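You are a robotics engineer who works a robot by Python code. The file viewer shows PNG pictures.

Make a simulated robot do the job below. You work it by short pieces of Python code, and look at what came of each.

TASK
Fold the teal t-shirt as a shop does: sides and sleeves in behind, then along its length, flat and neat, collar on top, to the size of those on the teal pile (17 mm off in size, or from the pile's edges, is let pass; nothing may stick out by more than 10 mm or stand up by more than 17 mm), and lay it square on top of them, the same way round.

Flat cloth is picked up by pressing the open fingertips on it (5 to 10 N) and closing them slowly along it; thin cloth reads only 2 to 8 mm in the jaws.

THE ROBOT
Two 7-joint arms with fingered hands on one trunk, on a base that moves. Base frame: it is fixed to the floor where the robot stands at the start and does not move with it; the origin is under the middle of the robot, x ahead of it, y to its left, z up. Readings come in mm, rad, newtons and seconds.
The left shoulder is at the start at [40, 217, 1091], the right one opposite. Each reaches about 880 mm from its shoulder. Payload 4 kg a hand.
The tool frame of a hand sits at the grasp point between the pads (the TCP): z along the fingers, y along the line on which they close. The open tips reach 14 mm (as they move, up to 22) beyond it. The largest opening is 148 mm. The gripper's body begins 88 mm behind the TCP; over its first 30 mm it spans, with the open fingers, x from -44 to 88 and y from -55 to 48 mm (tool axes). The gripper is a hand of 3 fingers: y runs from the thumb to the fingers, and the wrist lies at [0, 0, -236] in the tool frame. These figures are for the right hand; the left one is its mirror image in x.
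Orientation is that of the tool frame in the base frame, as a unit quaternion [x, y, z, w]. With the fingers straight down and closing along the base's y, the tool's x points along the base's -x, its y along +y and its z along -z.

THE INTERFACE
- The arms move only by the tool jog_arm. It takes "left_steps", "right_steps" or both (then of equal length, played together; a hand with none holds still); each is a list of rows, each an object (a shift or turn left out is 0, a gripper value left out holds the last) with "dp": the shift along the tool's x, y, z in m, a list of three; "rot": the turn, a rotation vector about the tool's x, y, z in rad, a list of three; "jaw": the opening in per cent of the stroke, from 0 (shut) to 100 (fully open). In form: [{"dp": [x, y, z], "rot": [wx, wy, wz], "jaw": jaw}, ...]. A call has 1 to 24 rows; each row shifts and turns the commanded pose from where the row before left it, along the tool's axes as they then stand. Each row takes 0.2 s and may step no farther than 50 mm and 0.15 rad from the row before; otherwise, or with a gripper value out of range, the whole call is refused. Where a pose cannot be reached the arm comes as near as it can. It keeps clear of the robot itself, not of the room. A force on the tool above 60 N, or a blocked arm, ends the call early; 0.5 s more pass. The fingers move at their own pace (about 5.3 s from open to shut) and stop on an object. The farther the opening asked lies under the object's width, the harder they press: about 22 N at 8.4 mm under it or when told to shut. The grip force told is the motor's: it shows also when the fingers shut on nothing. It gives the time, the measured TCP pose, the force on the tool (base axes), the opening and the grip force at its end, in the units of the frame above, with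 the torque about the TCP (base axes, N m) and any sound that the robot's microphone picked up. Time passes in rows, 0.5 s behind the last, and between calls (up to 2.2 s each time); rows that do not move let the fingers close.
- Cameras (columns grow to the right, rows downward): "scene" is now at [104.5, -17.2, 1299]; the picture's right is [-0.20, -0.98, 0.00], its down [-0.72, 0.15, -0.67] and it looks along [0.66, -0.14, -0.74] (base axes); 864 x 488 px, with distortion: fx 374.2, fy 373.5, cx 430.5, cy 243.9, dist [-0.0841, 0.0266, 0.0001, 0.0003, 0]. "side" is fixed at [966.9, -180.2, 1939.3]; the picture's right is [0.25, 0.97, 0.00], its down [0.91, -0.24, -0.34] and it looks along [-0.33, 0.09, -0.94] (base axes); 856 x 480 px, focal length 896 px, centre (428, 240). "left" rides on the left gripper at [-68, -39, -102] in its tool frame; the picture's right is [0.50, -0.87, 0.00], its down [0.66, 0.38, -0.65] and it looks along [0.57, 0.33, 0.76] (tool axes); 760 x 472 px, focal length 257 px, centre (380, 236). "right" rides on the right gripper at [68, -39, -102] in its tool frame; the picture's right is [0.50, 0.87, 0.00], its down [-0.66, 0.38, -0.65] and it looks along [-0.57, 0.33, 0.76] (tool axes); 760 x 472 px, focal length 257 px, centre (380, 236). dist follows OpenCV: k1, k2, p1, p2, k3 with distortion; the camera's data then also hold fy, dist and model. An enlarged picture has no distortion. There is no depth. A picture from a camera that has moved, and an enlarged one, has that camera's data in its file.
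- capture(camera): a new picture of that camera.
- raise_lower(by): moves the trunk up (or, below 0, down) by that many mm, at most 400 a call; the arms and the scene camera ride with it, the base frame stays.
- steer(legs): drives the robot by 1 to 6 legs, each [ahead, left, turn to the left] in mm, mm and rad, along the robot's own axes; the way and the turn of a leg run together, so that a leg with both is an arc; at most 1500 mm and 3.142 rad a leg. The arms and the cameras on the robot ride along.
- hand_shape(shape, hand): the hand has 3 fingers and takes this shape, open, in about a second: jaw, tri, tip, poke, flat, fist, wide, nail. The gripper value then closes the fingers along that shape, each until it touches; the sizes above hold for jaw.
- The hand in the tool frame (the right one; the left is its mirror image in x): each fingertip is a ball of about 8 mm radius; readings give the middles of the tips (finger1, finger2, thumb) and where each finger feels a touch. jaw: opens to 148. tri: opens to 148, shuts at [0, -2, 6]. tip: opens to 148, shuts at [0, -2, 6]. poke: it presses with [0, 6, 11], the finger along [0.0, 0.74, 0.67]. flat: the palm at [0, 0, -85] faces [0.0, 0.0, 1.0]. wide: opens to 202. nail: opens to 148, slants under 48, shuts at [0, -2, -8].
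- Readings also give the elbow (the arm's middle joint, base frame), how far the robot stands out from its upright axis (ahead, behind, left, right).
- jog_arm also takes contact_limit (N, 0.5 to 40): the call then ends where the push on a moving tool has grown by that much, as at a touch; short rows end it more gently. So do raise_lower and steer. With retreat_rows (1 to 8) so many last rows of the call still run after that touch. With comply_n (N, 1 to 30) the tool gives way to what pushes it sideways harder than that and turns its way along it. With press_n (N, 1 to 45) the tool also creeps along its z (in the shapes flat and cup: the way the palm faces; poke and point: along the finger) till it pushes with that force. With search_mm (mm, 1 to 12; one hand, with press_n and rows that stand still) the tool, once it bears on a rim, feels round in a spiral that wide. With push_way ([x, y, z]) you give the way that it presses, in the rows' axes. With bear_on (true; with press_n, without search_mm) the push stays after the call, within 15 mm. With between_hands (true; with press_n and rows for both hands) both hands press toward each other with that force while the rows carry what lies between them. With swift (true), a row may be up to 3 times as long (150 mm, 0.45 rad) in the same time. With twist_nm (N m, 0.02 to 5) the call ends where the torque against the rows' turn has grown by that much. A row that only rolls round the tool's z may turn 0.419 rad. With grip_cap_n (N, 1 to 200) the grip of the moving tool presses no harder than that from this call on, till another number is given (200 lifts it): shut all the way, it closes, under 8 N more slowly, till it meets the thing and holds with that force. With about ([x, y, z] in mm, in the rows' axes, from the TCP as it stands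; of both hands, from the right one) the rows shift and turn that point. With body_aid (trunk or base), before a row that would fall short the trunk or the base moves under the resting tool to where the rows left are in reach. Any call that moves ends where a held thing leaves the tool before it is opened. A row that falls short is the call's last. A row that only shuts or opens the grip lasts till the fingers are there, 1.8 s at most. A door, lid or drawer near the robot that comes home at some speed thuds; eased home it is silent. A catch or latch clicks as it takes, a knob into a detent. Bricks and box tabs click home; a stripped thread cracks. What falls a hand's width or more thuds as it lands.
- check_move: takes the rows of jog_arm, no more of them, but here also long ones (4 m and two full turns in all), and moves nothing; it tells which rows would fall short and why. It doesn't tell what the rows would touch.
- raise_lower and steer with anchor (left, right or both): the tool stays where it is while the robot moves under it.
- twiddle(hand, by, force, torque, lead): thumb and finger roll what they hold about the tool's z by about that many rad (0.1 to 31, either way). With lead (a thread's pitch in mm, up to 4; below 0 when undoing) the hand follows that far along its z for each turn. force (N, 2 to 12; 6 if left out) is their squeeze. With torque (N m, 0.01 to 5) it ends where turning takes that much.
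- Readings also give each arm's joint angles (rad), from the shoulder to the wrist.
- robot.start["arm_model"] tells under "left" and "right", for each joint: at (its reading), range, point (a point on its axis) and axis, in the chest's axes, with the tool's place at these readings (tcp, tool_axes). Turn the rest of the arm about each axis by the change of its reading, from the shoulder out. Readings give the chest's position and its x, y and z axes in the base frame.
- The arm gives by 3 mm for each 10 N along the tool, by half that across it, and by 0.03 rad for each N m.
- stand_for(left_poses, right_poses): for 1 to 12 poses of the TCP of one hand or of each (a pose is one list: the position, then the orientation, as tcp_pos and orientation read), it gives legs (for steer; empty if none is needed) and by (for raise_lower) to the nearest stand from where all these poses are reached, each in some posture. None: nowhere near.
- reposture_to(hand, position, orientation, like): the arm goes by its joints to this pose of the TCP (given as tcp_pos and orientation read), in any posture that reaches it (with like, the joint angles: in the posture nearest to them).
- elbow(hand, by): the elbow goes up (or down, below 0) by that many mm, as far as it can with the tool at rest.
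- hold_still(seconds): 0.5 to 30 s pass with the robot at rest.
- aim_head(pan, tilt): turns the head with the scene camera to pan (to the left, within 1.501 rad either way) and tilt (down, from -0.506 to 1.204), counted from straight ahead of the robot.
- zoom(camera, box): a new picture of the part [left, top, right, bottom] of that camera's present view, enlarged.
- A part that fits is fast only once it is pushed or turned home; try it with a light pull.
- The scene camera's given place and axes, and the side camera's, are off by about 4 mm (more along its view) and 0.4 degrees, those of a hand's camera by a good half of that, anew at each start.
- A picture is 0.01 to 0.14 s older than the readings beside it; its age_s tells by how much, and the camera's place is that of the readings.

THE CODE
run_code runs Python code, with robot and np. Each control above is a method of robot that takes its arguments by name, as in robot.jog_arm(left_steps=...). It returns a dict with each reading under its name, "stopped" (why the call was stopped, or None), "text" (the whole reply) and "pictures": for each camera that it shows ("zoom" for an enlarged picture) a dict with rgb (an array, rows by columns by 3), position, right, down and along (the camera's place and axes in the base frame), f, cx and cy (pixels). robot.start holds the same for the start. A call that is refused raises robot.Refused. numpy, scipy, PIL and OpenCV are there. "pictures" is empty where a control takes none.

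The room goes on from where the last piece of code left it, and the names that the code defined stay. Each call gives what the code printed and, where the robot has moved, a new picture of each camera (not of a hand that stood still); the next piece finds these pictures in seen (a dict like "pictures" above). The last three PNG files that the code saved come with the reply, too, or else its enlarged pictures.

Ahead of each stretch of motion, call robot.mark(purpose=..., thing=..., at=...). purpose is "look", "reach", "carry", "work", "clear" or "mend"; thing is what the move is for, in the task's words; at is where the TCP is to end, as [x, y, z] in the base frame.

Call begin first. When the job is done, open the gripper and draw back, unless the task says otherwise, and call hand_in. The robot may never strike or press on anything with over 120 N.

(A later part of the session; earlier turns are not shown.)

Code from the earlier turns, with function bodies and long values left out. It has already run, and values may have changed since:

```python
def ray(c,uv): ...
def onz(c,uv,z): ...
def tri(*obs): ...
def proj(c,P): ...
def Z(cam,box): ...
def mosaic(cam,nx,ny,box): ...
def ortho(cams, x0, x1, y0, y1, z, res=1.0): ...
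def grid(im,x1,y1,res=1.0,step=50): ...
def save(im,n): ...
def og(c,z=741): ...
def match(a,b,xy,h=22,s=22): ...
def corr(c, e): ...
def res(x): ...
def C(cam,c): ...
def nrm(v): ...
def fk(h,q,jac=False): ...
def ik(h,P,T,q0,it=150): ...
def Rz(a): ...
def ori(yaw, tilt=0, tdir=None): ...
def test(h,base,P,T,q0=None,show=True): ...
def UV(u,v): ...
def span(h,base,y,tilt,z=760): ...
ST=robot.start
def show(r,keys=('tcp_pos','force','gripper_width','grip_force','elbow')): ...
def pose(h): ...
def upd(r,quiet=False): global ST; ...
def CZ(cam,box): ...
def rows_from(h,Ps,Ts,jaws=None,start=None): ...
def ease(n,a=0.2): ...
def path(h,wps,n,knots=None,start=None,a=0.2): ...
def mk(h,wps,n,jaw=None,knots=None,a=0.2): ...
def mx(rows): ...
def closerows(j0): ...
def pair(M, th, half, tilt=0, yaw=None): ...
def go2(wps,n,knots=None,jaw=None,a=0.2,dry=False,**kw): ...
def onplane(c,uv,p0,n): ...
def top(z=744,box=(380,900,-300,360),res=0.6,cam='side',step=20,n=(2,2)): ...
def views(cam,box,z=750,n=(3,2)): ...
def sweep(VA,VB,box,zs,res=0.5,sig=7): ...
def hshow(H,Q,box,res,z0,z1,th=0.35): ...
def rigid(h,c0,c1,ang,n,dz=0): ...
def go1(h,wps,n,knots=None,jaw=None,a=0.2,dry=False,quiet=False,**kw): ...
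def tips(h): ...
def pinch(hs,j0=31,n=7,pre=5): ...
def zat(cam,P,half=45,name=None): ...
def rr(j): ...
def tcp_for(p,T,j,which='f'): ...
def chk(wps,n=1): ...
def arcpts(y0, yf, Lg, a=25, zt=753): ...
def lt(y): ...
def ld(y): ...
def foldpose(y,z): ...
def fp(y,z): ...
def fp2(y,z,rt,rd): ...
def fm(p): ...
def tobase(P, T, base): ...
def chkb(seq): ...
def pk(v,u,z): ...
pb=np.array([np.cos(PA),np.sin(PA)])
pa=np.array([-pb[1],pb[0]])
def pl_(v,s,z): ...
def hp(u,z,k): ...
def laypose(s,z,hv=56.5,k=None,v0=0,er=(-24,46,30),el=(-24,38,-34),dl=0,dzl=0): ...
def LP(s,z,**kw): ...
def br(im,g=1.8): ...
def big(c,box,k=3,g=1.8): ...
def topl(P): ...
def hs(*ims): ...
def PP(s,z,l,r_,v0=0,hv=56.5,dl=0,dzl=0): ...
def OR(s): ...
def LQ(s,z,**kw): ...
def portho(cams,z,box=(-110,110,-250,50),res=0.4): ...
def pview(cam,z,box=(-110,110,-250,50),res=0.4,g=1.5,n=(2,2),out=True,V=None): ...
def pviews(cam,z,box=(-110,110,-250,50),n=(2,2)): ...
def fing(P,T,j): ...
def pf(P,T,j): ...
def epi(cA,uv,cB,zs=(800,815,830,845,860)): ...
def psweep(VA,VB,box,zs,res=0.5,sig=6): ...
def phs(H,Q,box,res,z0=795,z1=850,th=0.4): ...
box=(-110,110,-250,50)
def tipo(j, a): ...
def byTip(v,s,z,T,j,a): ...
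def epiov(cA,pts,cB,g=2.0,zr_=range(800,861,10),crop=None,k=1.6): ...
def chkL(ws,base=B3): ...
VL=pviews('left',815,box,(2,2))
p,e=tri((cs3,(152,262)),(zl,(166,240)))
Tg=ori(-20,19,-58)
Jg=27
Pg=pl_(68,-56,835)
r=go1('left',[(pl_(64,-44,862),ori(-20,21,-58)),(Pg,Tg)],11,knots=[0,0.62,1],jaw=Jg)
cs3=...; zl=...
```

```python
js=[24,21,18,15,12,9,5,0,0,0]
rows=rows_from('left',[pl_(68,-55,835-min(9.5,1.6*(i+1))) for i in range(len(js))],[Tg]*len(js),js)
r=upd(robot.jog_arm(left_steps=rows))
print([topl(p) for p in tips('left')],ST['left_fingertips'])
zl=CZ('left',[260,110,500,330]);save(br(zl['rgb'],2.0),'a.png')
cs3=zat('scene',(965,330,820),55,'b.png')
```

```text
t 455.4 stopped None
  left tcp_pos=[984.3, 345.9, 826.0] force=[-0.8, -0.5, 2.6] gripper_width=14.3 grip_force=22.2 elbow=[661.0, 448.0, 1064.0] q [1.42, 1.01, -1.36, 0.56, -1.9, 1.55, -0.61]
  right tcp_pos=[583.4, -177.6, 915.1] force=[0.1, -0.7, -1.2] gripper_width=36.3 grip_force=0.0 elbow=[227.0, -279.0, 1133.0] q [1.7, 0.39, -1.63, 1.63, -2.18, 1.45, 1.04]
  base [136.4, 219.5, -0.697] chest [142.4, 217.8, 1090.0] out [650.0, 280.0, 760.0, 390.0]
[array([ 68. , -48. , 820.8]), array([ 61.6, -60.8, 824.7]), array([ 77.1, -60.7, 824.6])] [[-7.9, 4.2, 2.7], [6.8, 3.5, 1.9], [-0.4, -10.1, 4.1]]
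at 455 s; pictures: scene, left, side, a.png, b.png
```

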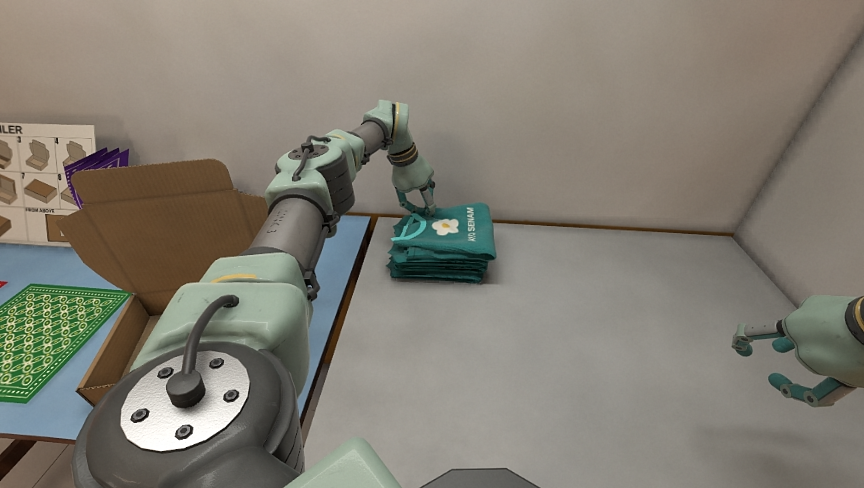

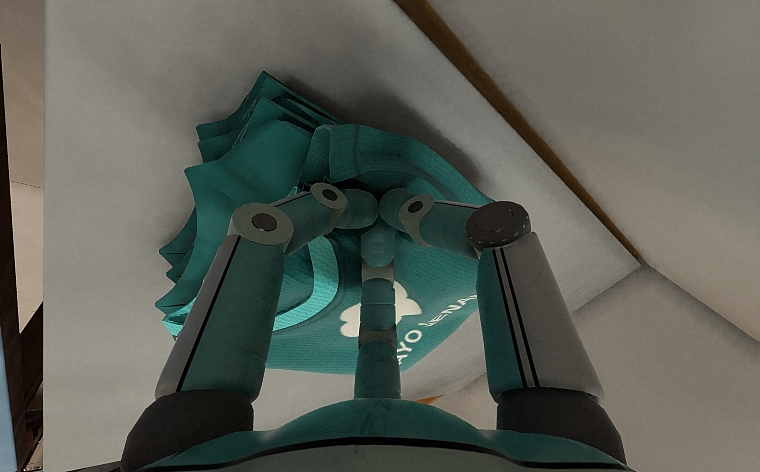

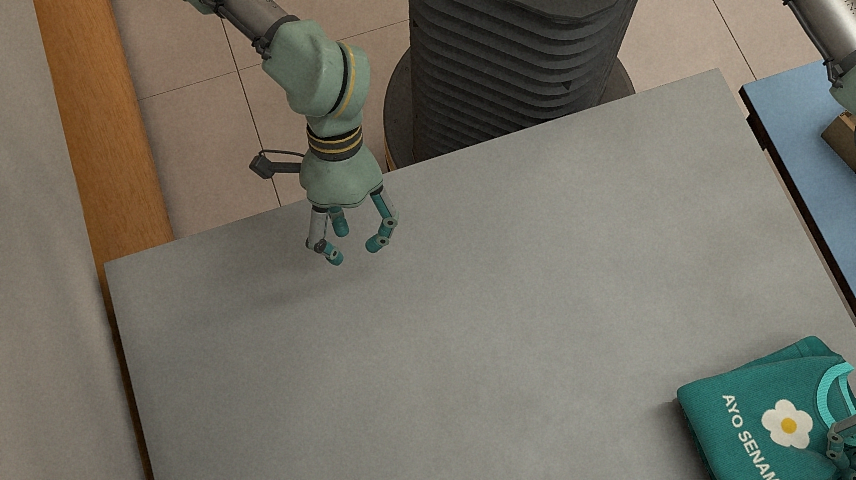

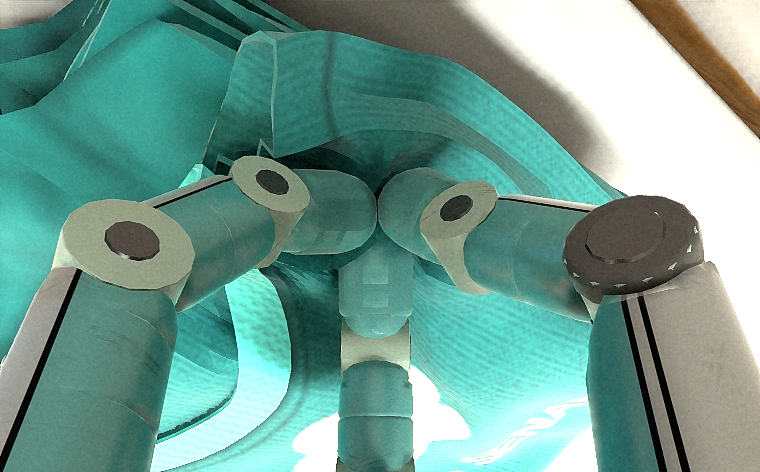

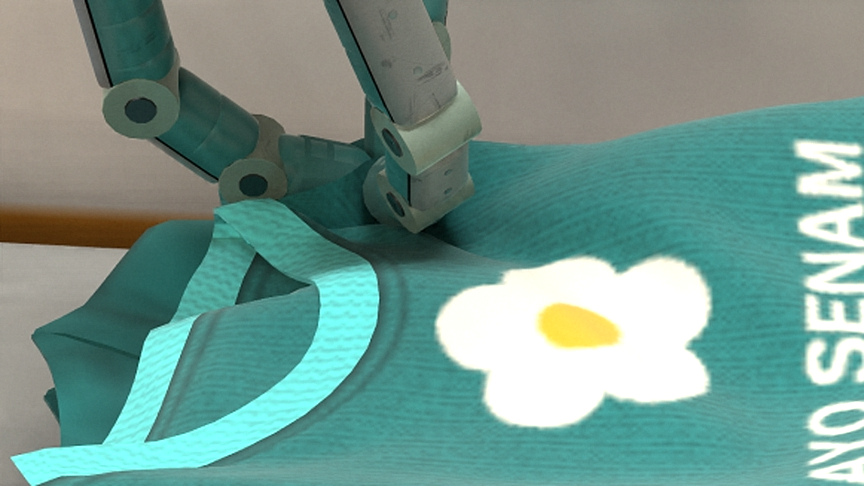

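```python
robot.mark(purpose='work',thing='teal t-shirt',at=[round(v) for v in pl_(82,-4,828)])
r=go1('left',[(pl_(69,-50,846),ori(-20,21,-56))],5)
print(ST['left_fingertips'])
zl=CZ('left',[230,60,530,330]);save(br(zl['rgb'],2.0),'a.png')
cs3=zat('scene',(965,330,820),55,'b.png')
```

```text
t 457.0 stopped None
  left tcp_pos=[985.6, 351.7, 846.0] force=[-0.5, -1.2, 1.0] gripper_width=14.3 grip_force=21.9 elbow=[657.0, 464.0, 1071.0] q [1.44, 1.06, -1.36, 0.62, -1.9, 1.56, -0.59]
  right tcp_pos=[583.4, -177.6, 915.1] force=[0.1, -0.6, -1.4] gripper_width=36.3 grip_force=0.0 elbow=[227.0, -279.0, 1133.0] q [1.7, 0.39, -1.63, 1.63, -2.18, 1.45, 1.04]
  base [136.4, 219.5, -0.697] chest [142.5, 217.9, 1090.0] out [650.0, 280.0, 760.0, 390.0]
[[-7.9, 4.2, 2.7], [6.8, 3.5, 1.9], [-0.4, -10.1, 4.1]]
at 457 s; pictures: scene, left, side, a.png, b.png
```

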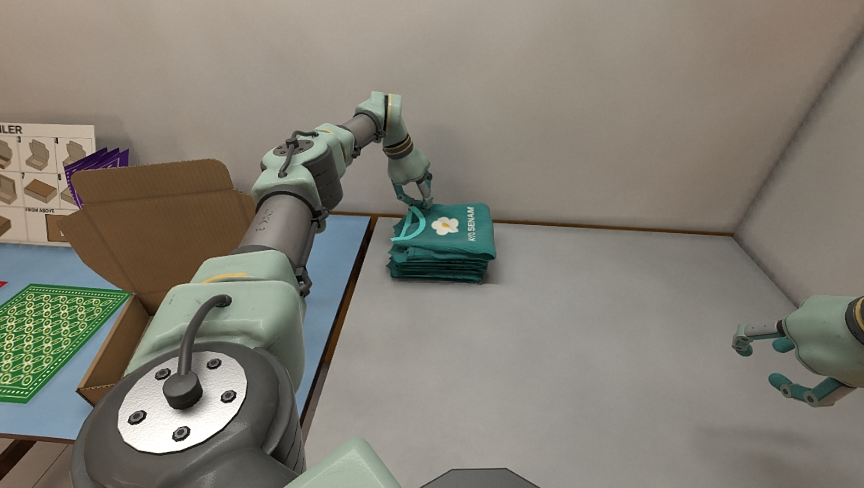

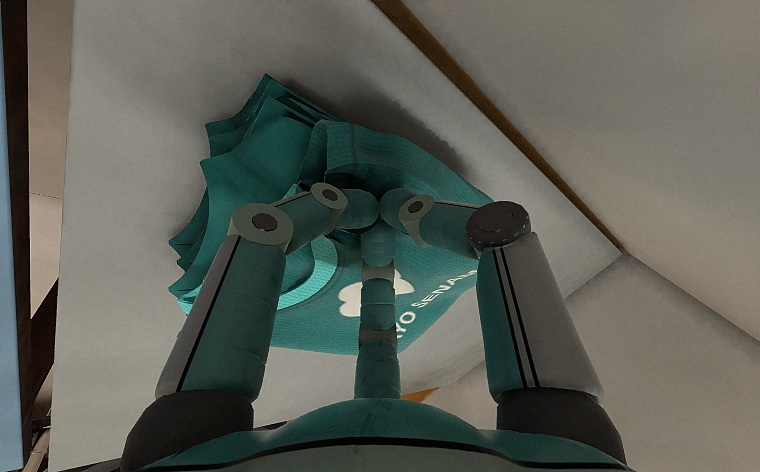

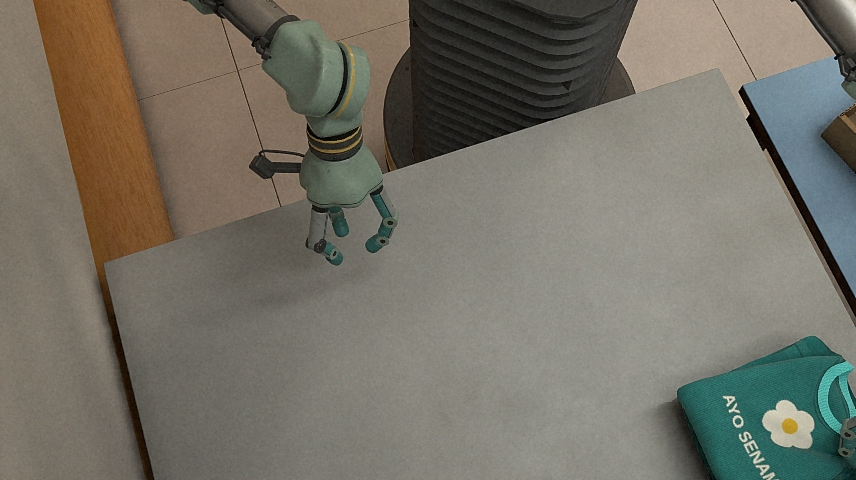

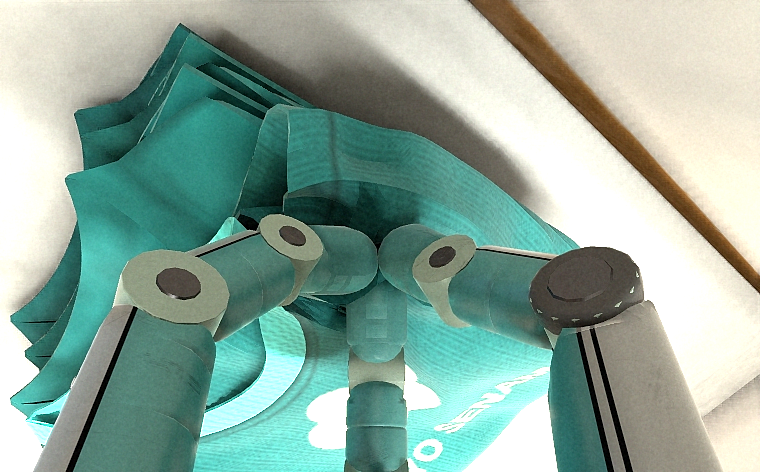

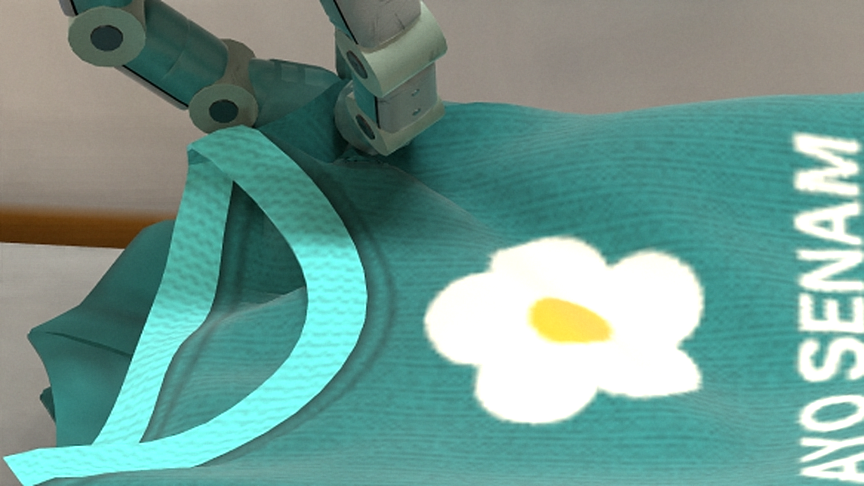

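```python
Tg2=ori(-20,28,-54)
r=go1('left',[(pl_(77,-27,850),ori(-20,25,-55)),(pl_(82,-8,843),Tg2)],10)
zl=CZ('left',[200,30,560,350]);save(br(zl['rgb'],2.0),'a.png')
cs2=zat('scene',(915,290,810),110,'b.png')
save(pview('side',822,box=(-110,110,-250,40),res=0.4),'c.png')
```

```text
t 459.4 stopped None
  left tcp_pos=[992.1, 395.4, 842.4] force=[-0.9, -1.7, 1.7] gripper_width=14.3 grip_force=21.8 elbow=[642.0, 504.0, 1061.0] q [1.34, 1.17, -1.26, 0.66, -1.76, 1.44, -0.66]
  right tcp_pos=[583.4, -177.6, 915.1] force=[0.4, -0.9, -1.4] gripper_width=36.3 grip_force=0.1 elbow=[227.0, -279.0, 1133.0] q [1.7, 0.39, -1.63, 1.63, -2.17, 1.45, 1.04]
  base [136.4, 219.5, -0.697] chest [142.4, 218.1, 1090.0] out [650.0, 280.0, 800.0, 390.0]
at 459 s; pictures: scene, left, side, a.png, b.png, c.png
```

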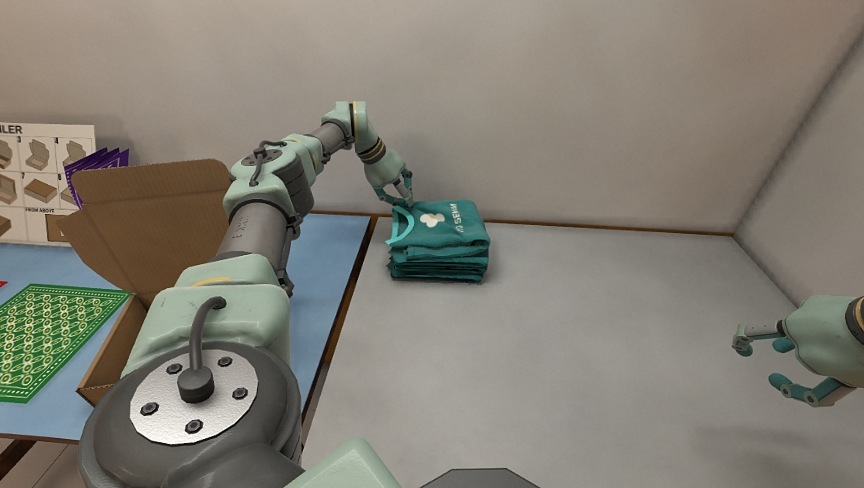

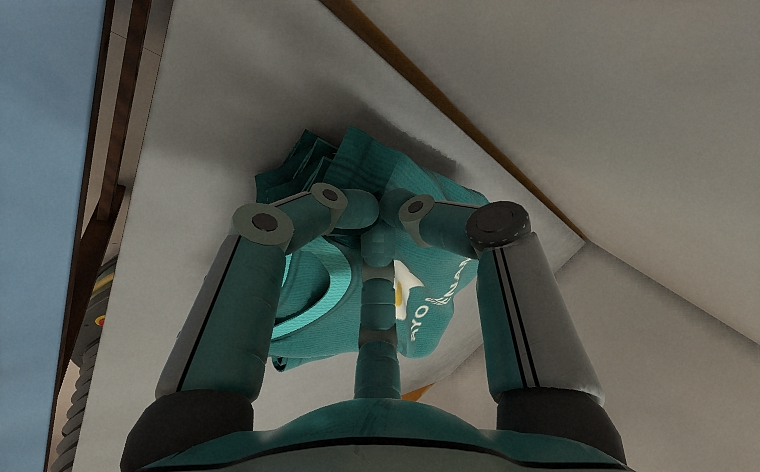

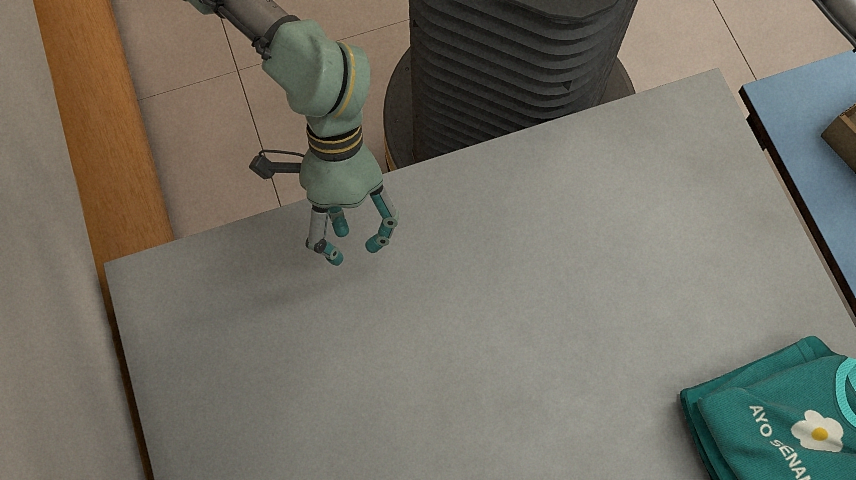

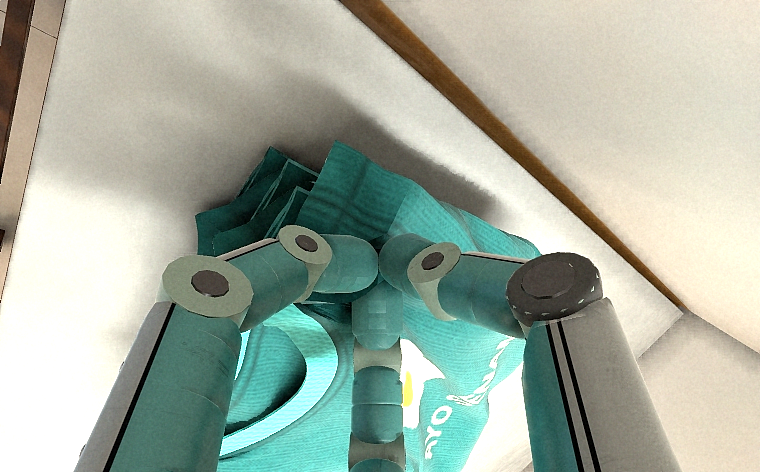

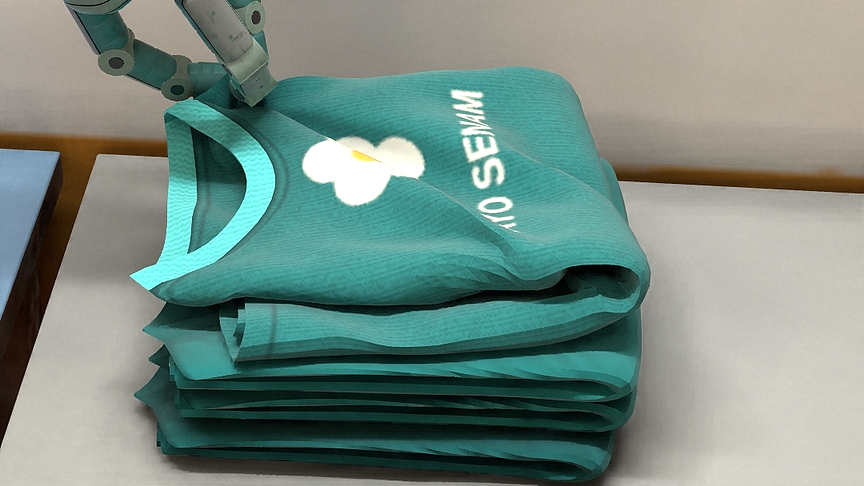

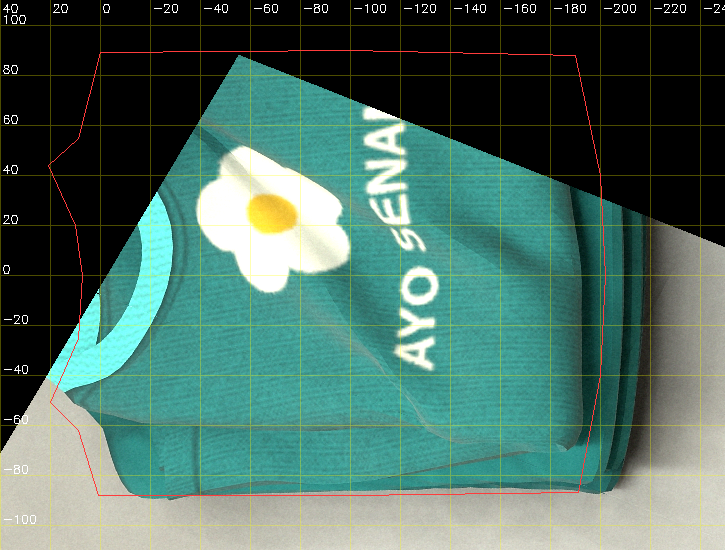

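```python
robot.mark(purpose='mend',thing='teal t-shirt',at=[round(v) for v in pl_(72,-17,831)])
Tg3=ori(-20,22,-56)
w=[(pl_(75,-15,834),Tg3),(pl_(72,-17,830),Tg3),(pl_(72,-16,832),Tg3),(pl_(66,-22,880),Tg3)]
n=20
jaw=[0]*5+list(np.minimum(34,np.arange(1,n-4)*3.8))
r=go1('left',w,n,knots=[0,0.12,0.24,0.66,1],jaw=jaw,a=0.12)
zl=CZ('left',[200,30,560,350]);save(br(zl['rgb'],2.0),'a.png')
cs2=zat('scene',(915,290,810),110,'b.png')
save(pview('side',822,box=(-110,110,-250,40),res=0.4),'c.png')
```

```text
t 465.5 stopped None
  left tcp_pos=[978.6, 379.1, 880.6] force=[-0.6, -0.8, 0.8] gripper_width=50.5 grip_force=0.1 elbow=[648.0, 493.0, 1086.0] q [1.51, 1.14, -1.36, 0.71, -1.92, 1.62, -0.61]
  right tcp_pos=[583.4, -177.6, 915.1] force=[0.4, -0.5, -1.0] gripper_width=36.3 grip_force=0.1 elbow=[227.0, -279.0, 1133.0] q [1.7, 0.39, -1.63, 1.63, -2.17, 1.45, 1.04]
  base [136.4, 219.5, -0.697] chest [142.5, 218.1, 1090.0] out [650.0, 280.0, 780.0, 390.0]
at 466 s; pictures: scene, left, side, a.png, b.png, c.png
```

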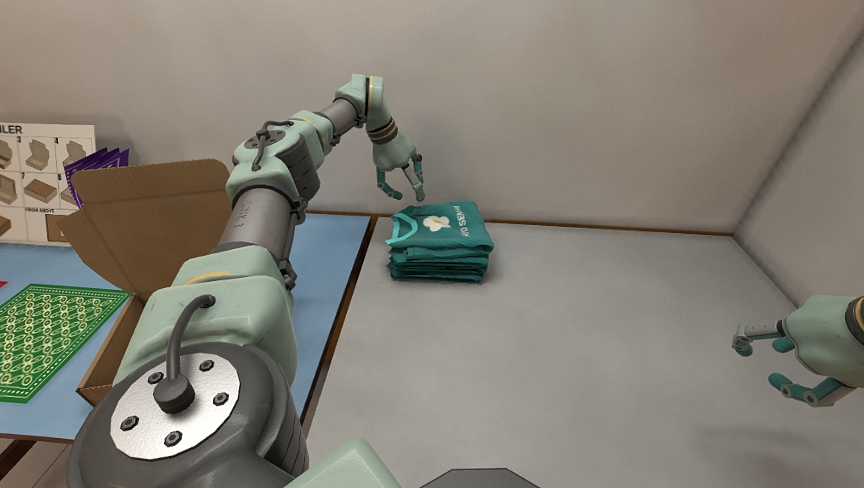

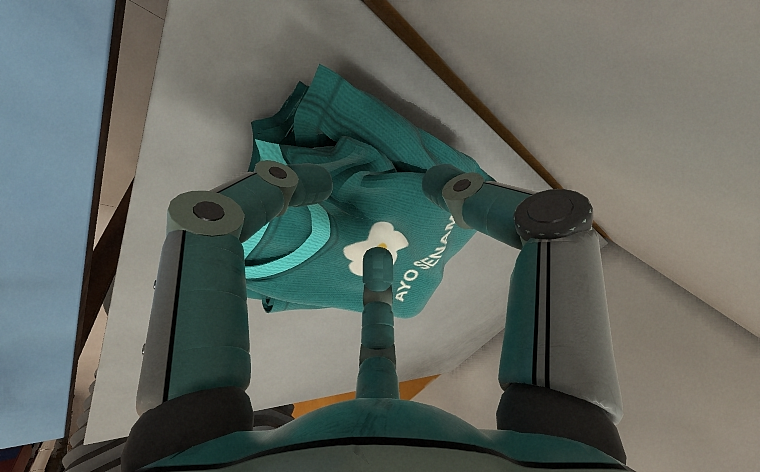

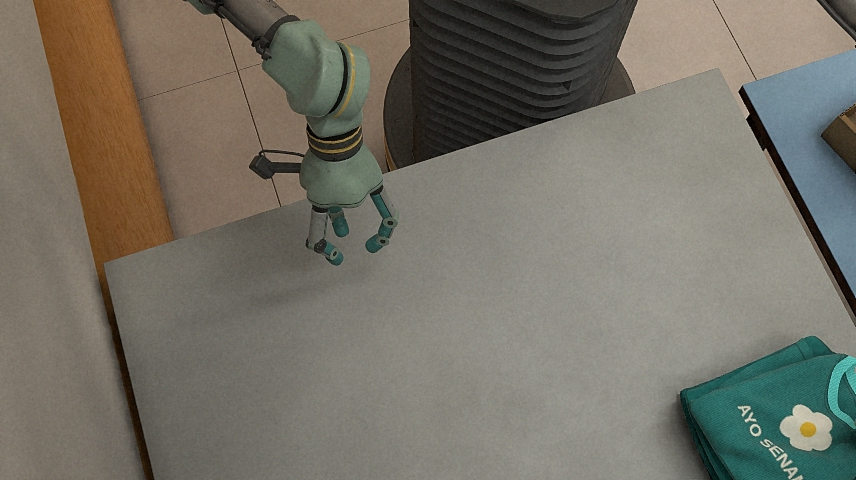

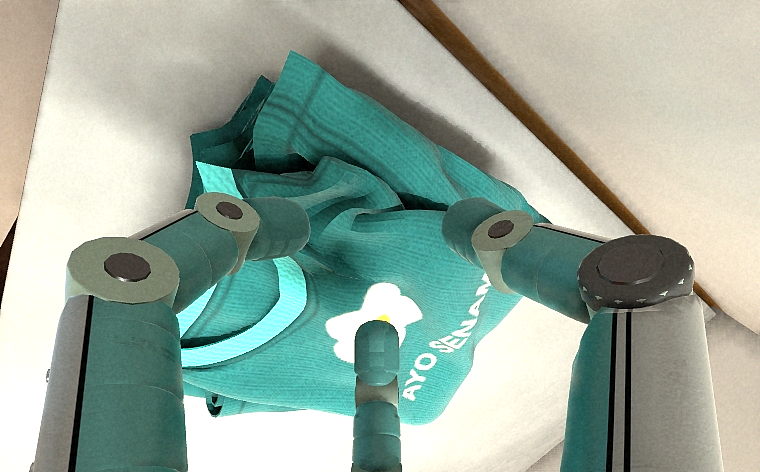

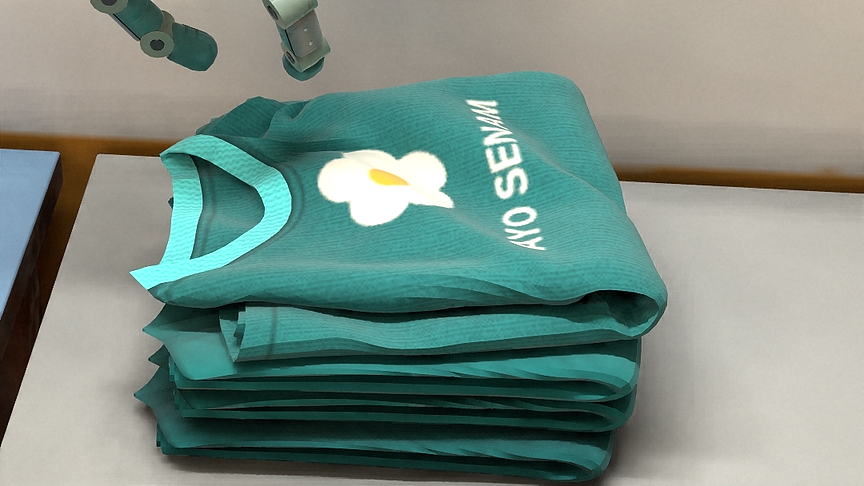

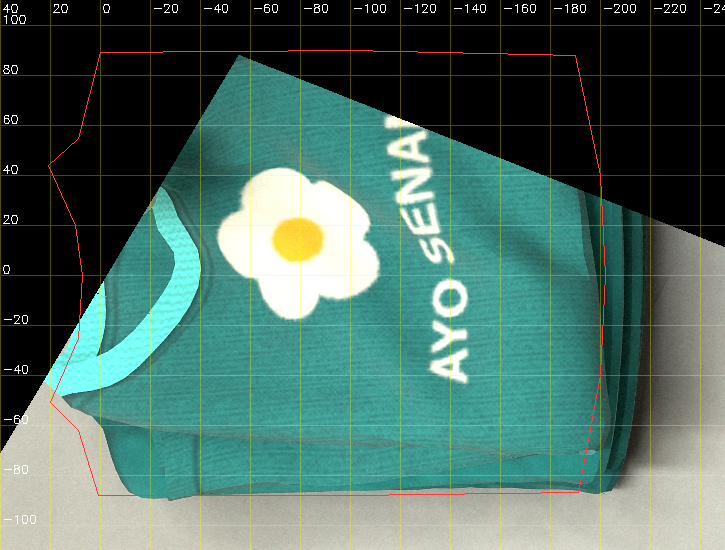

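```python
box=(-115,125,-240,50)
VA=pviews('side',815,box,(2,3));VB=pviews('scene',815,box,(2,2));VL=pviews('left',815,box,(2,2))
H,Q=psweep(VA,VB,box,np.arange(792,856,1.0),res=0.4,sig=8)
H2,Q2=psweep(VL,VB,box,np.arange(792,856,1.0),res=0.4,sig=8)
save(hs(phs(H,Q,box,0.4),phs(H2,Q2,box,0.4)),'a.png')
save(hs(pview('left',820,box=box,V=VL,g=2),pview('scene',828,box=box,V=VB)),'c.png')
zl=CZ('left',[240,55,480,230]);save(br(zl['rgb'],2.0),'b.png');print(topl(zl['position']))
```

```text
[114.9  52.4 970.8]
at 466 s; pictures: a.png, c.png, b.png
```

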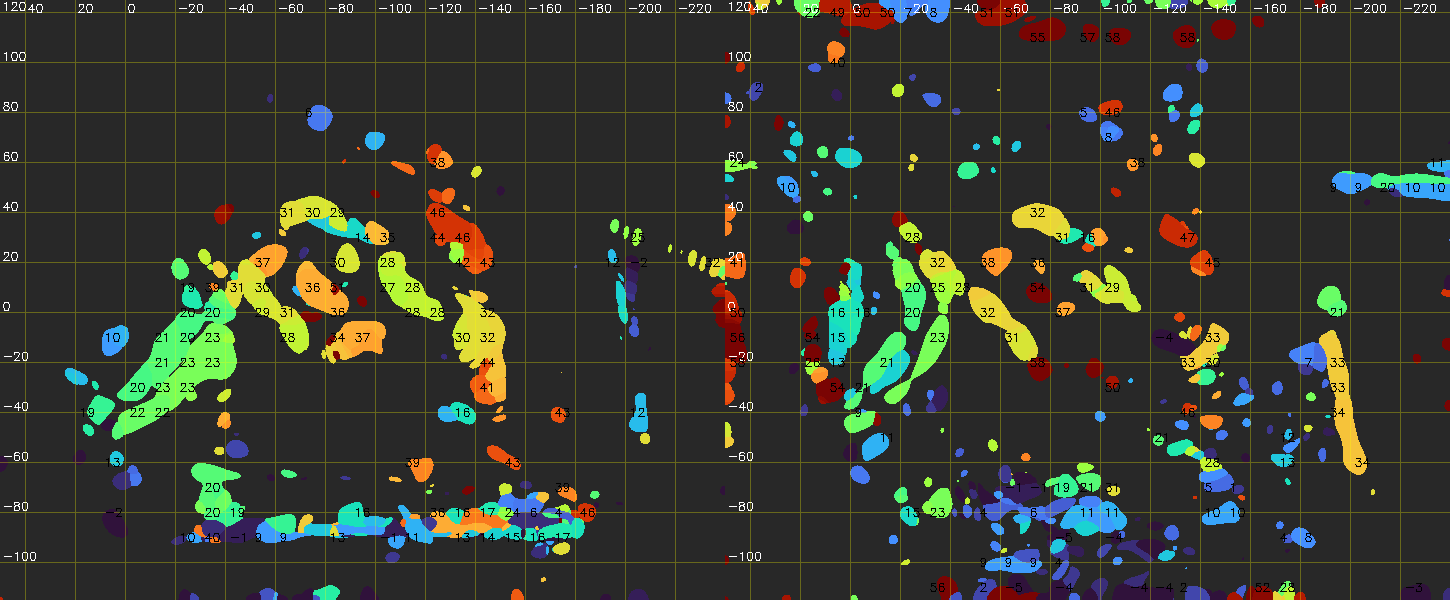

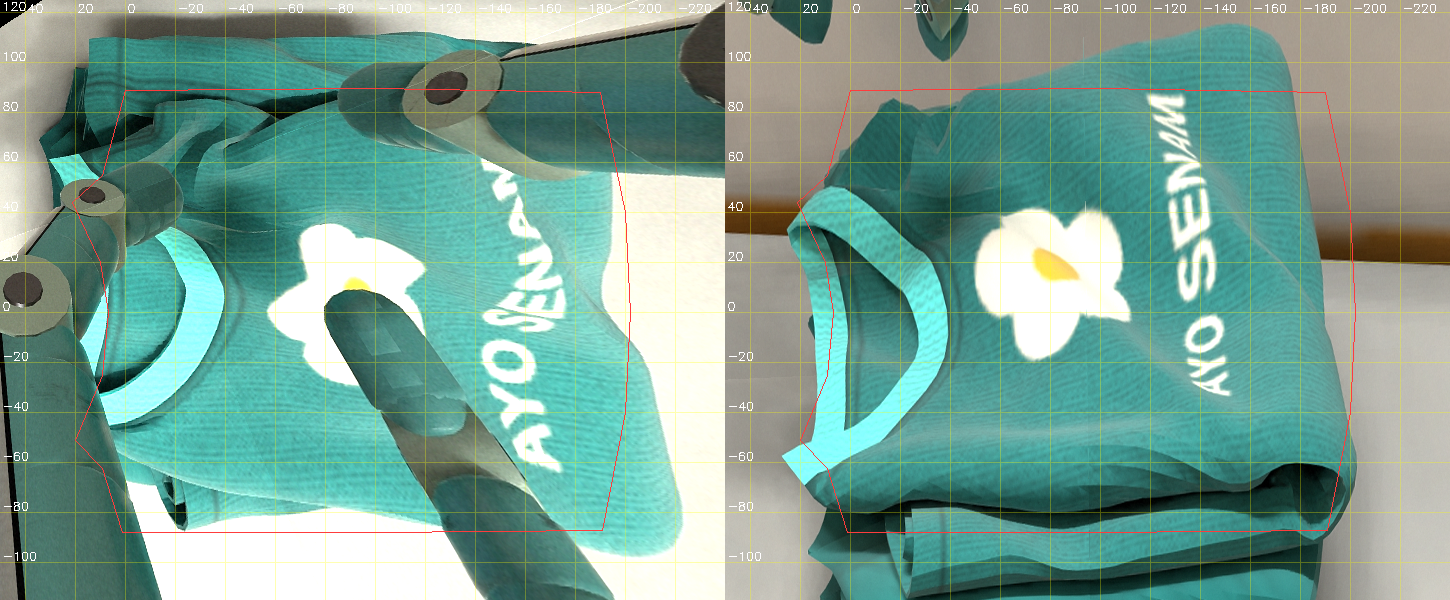

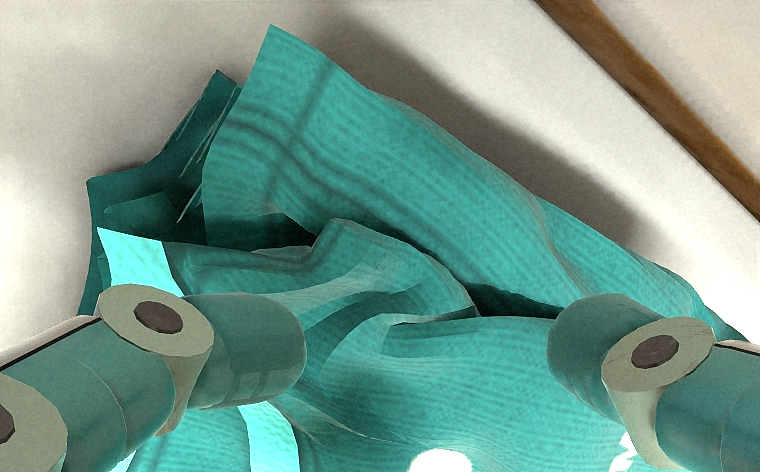

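```python
Jm=80;Tm=ori(-23,1,-10)
Pm=pl_(14,-122,868)
print([topl(Pm+Tm@tipo(Jm,a)) for a in (30,150,270)])
print(chk([((Pm,Tm),pose('right')),((Pm-[0,0,45],Tm),pose('right'))]).split('\n')[0])
robot.mark(purpose='mend',thing='teal t-shirt',at=[round(v) for v in pl_(-3,-130,828)])
r=go1('left',[(pl_(22,-108,882),ori(-22,4,-20)),(pl_(14,-122,860),Tm),(pl_(14,-122,838),Tm)],18,knots=[0,0.6,0.8,1],jaw=Jm)
if r:
    r=upd(robot.jog_arm(left_steps=[{'dp':[0,0,0]}]*10,press_n=6))
    print([topl(p) for p in tips('left')])
    cs2=zat('scene',(915,290,810),110,'b.png')
    save(pview('side',818,box=box,res=0.4),'c.png')
```

```text
[array([ -44.3, -155.8,  861.2]), array([ 14.1, -54.5, 861.7]), array([  72.5, -155.8,  863.1])]
every row is in reach
t 469.5 stopped None
  left tcp_pos=[940.6, 273.4, 837.5] force=[0.8, -0.2, 1.5] gripper_width=118.4 grip_force=0.0 elbow=[672.0, 379.0, 1085.0] q [1.55, 0.83, -1.59, 0.62, -2.14, 1.84, -0.5]
  right tcp_pos=[583.4, -177.6, 915.1] force=[0.1, -0.4, -0.7] gripper_width=36.3 grip_force=0.1 elbow=[227.0, -279.0, 1134.0] q [1.7, 0.39, -1.63, 1.63, -2.18, 1.45, 1.04]
  base [136.4, 219.5, -0.697] chest [142.5, 217.3, 1090.0] out [660.0, 280.0, 660.0, 390.0]
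t 472.1 stopped None
  left tcp_pos=[941.0, 273.5, 830.4] force=[0.5, -0.2, 2.8] gripper_width=118.4 grip_force=0.0 elbow=[672.0, 377.0, 1081.0] q [1.54, 0.82, -1.58, 0.6, -2.13, 1.83, -0.5]
  right tcp_pos=[583.3, -177.6, 915.1] force=[0.3, -0.4, -1.2] gripper_width=36.3 grip_force=0.1 elbow=[227.0, -278.0, 1134.0] q [1.7, 0.38, -1.63, 1.63, -2.18, 1.45, 1.04]
  base [136.4, 219.5, -0.697] chest [142.3, 217.2, 1090.0] out [670.0, 280.0, 660.0, 390.0]
[array([ 16. , -54.9, 824. ]), array([ -41.8, -156.1,  823.6]), array([  74.2, -155.5,  826. ])]
at 472 s; pictures: scene, left, side, b.png, c.png
```

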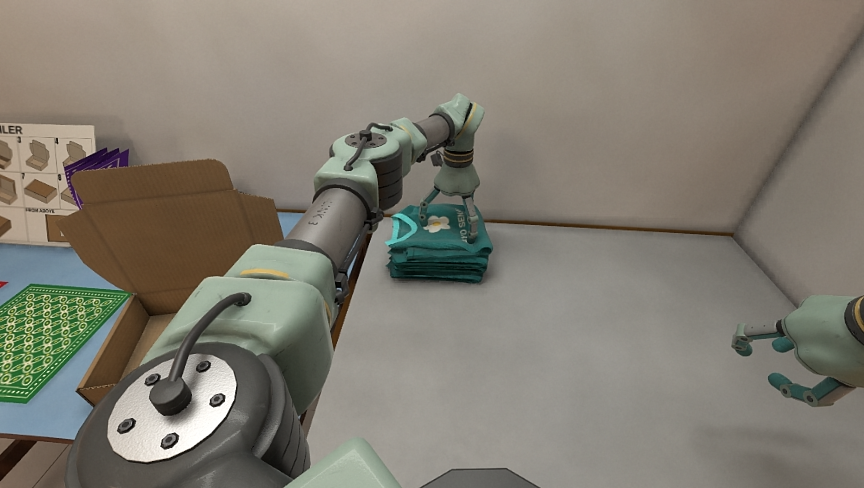

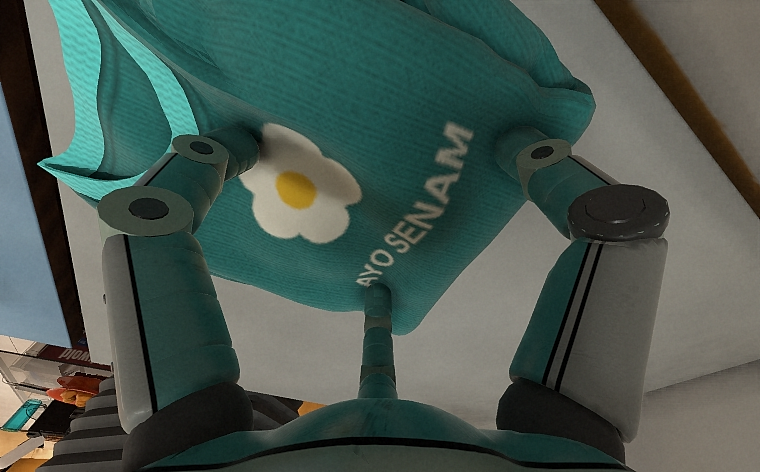

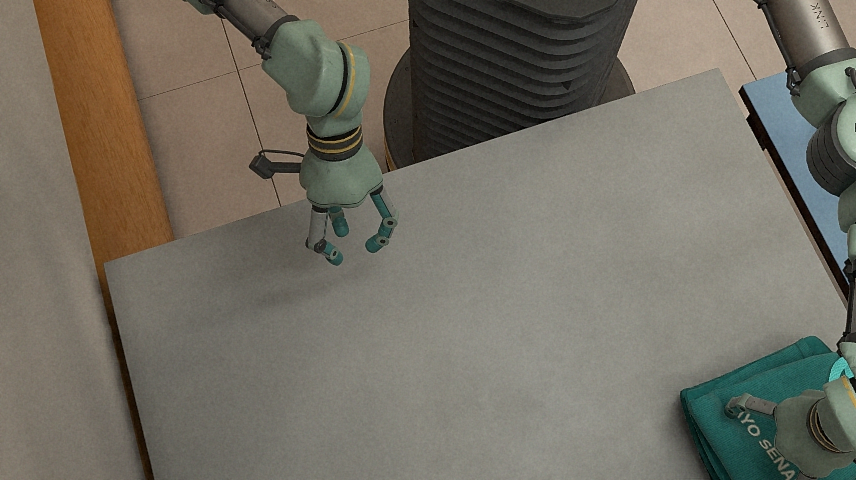

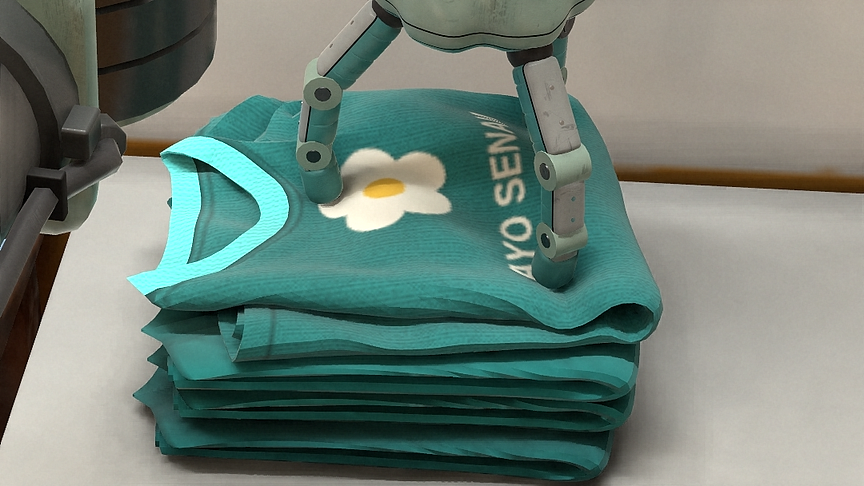

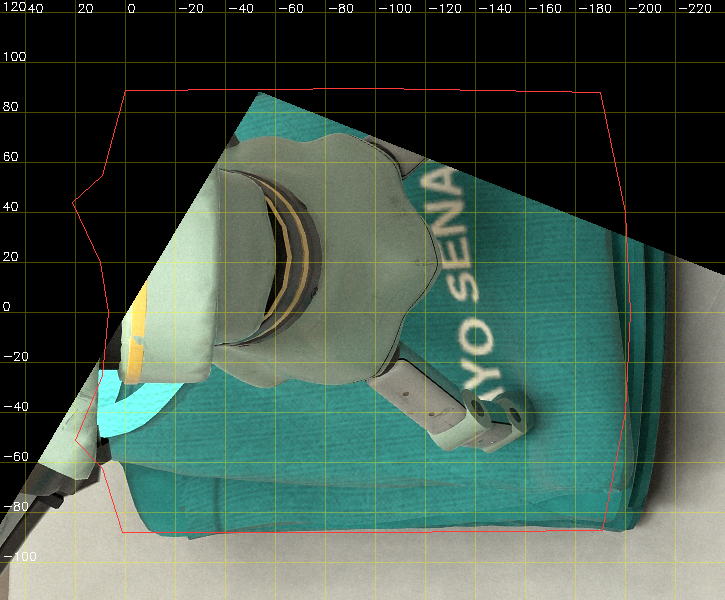

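```python
def slide(dv,ds,dyaw,n=6,pre=0,**kw):
    P,T=pose('left');d=dv*np.r_[pb,0]+ds*np.r_[pa,0]
    ts=np.r_[np.zeros(pre),np.linspace(0,1,n+1)[1:]]
    rows=rows_from('left',[P+d*t for t in ts],[Rz(dyaw*t)@T for t in ts])
    return upd(robot.jog_arm(left_steps=rows,**kw))
r=slide(-10,-5,-2,n=6,pre=3,press_n=6)
print([topl(p) for p in tips('left')])
cs2=zat('scene',(915,290,810),110,'b.png')
save(pview('side',818,box=box,res=0.4),'c.png')
```

```text
t 474.4 stopped None
  left tcp_pos=[932.4, 268.1, 826.2] force=[3.5, 1.4, 4.9] gripper_width=118.7 grip_force=0.0 elbow=[671.0, 390.0, 1079.0] q [1.53, 0.85, -1.58, 0.71, -2.14, 1.82, -0.45]
  right tcp_pos=[583.3, -177.6, 915.2] force=[0.1, -0.4, -0.9] gripper_width=36.3 grip_force=0.0 elbow=[227.0, -279.0, 1134.0] q [1.7, 0.39, -1.63, 1.63, -2.18, 1.45, 1.04]
  base [136.4, 219.5, -0.697] chest [142.2, 217.4, 1090.0] out [660.0, 280.0, 650.0, 390.0]
[array([  8.4, -59.9, 820.6]), array([ -51.9, -158.7,  819.2]), array([  63.3, -162.4,  820.9])]
at 475 s; pictures: scene, left, side, b.png, c.png
```

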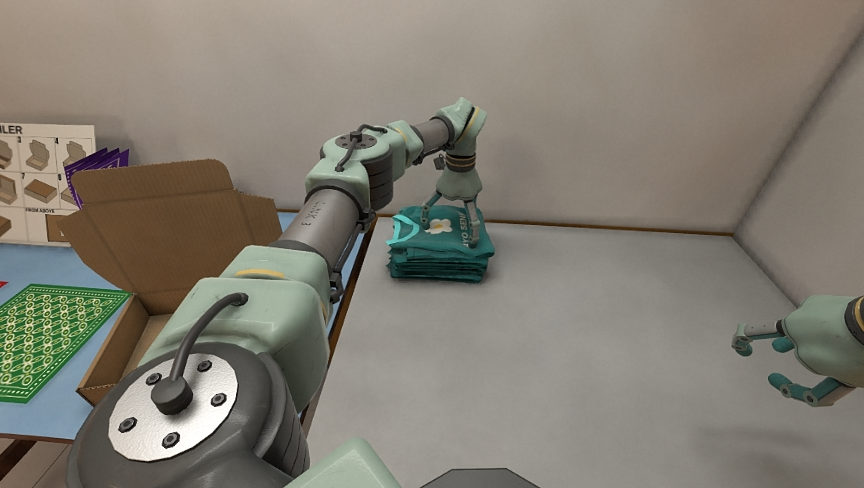

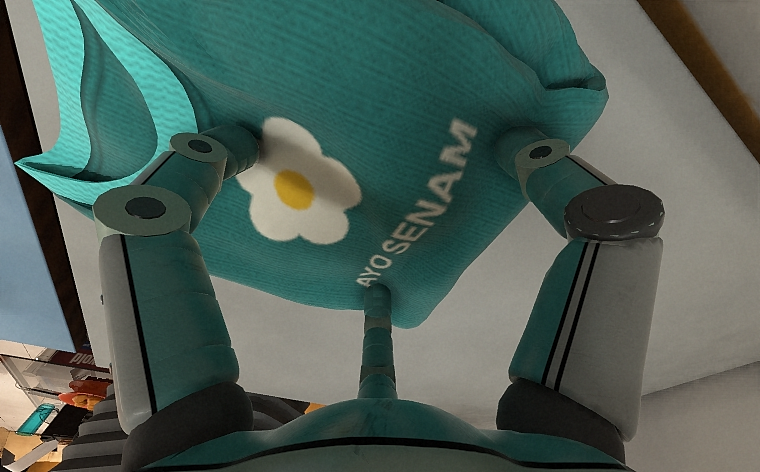

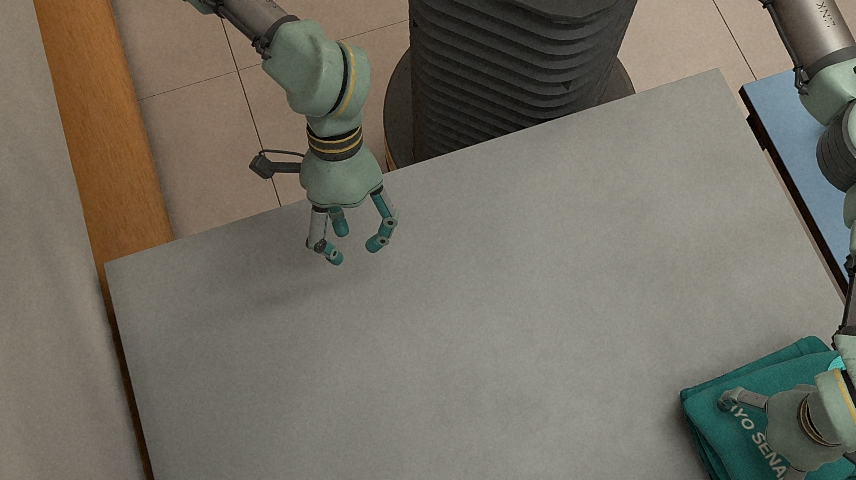

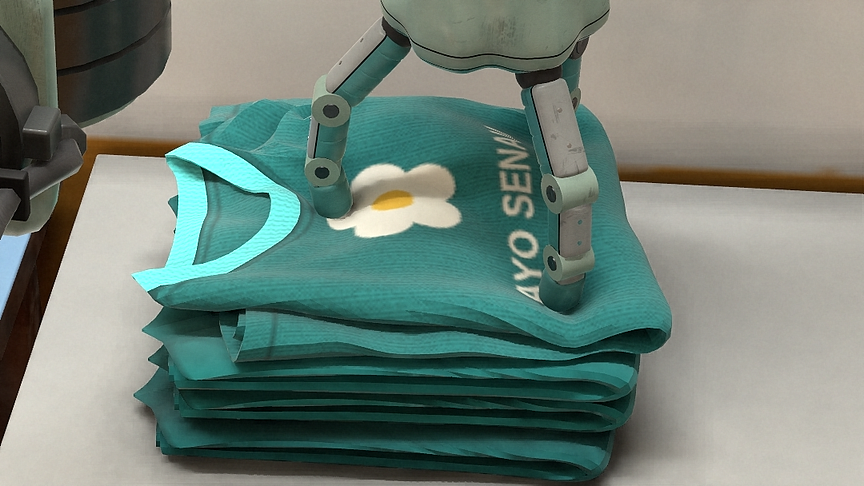

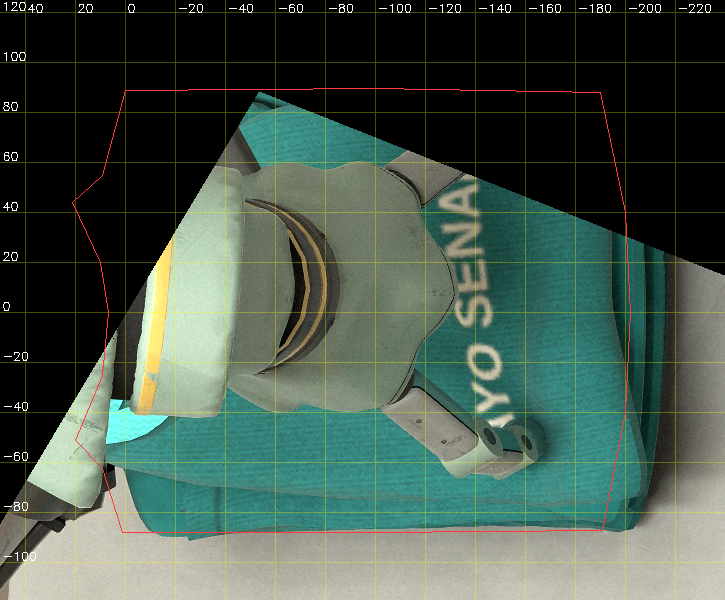

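```python
Tc=ori(-5,24,-15)
robot.mark(purpose='reach',thing='teal t-shirt',at=[round(v) for v in pl_(88,-190,826)])
P,T=pose('left')
r=go1('left',[(P+[0,0,36],T),(pl_(70,-150,895),Tc)],14,knots=[0,0.3,1],jaw=[80,80,80]+[45]*11)
cs2=zat('scene',(915,290,810),110,'b.png')
VL=pviews('left',815,box,(2,2))
save(hs(pview('left',818,box=box,V=VL,g=2),pview('side',818,box=box)),'c.png');print(topl(VL[0]['position']))
```

```text
t 478.8 stopped None
  left tcp_pos=[996.4, 250.7, 893.2] force=[-1.0, -0.3, 1.0] gripper_width=67.0 grip_force=0.1 elbow=[666.0, 430.0, 1089.0] q [1.54, 0.96, -1.42, 0.96, -2.28, 1.52, 0.17]
  right tcp_pos=[583.4, -177.6, 915.1] force=[0.0, -0.6, -0.8] gripper_width=36.3 grip_force=0.1 elbow=[227.0, -279.0, 1134.0] q [1.7, 0.39, -1.63, 1.63, -2.18, 1.45, 1.04]
  base [136.4, 219.5, -0.697] chest [142.5, 217.4, 1090.0] out [690.0, 280.0, 660.0, 390.0]
[ 81.  -78.9 996. ]
at 479 s; pictures: scene, left, side, b.png, c.png
```

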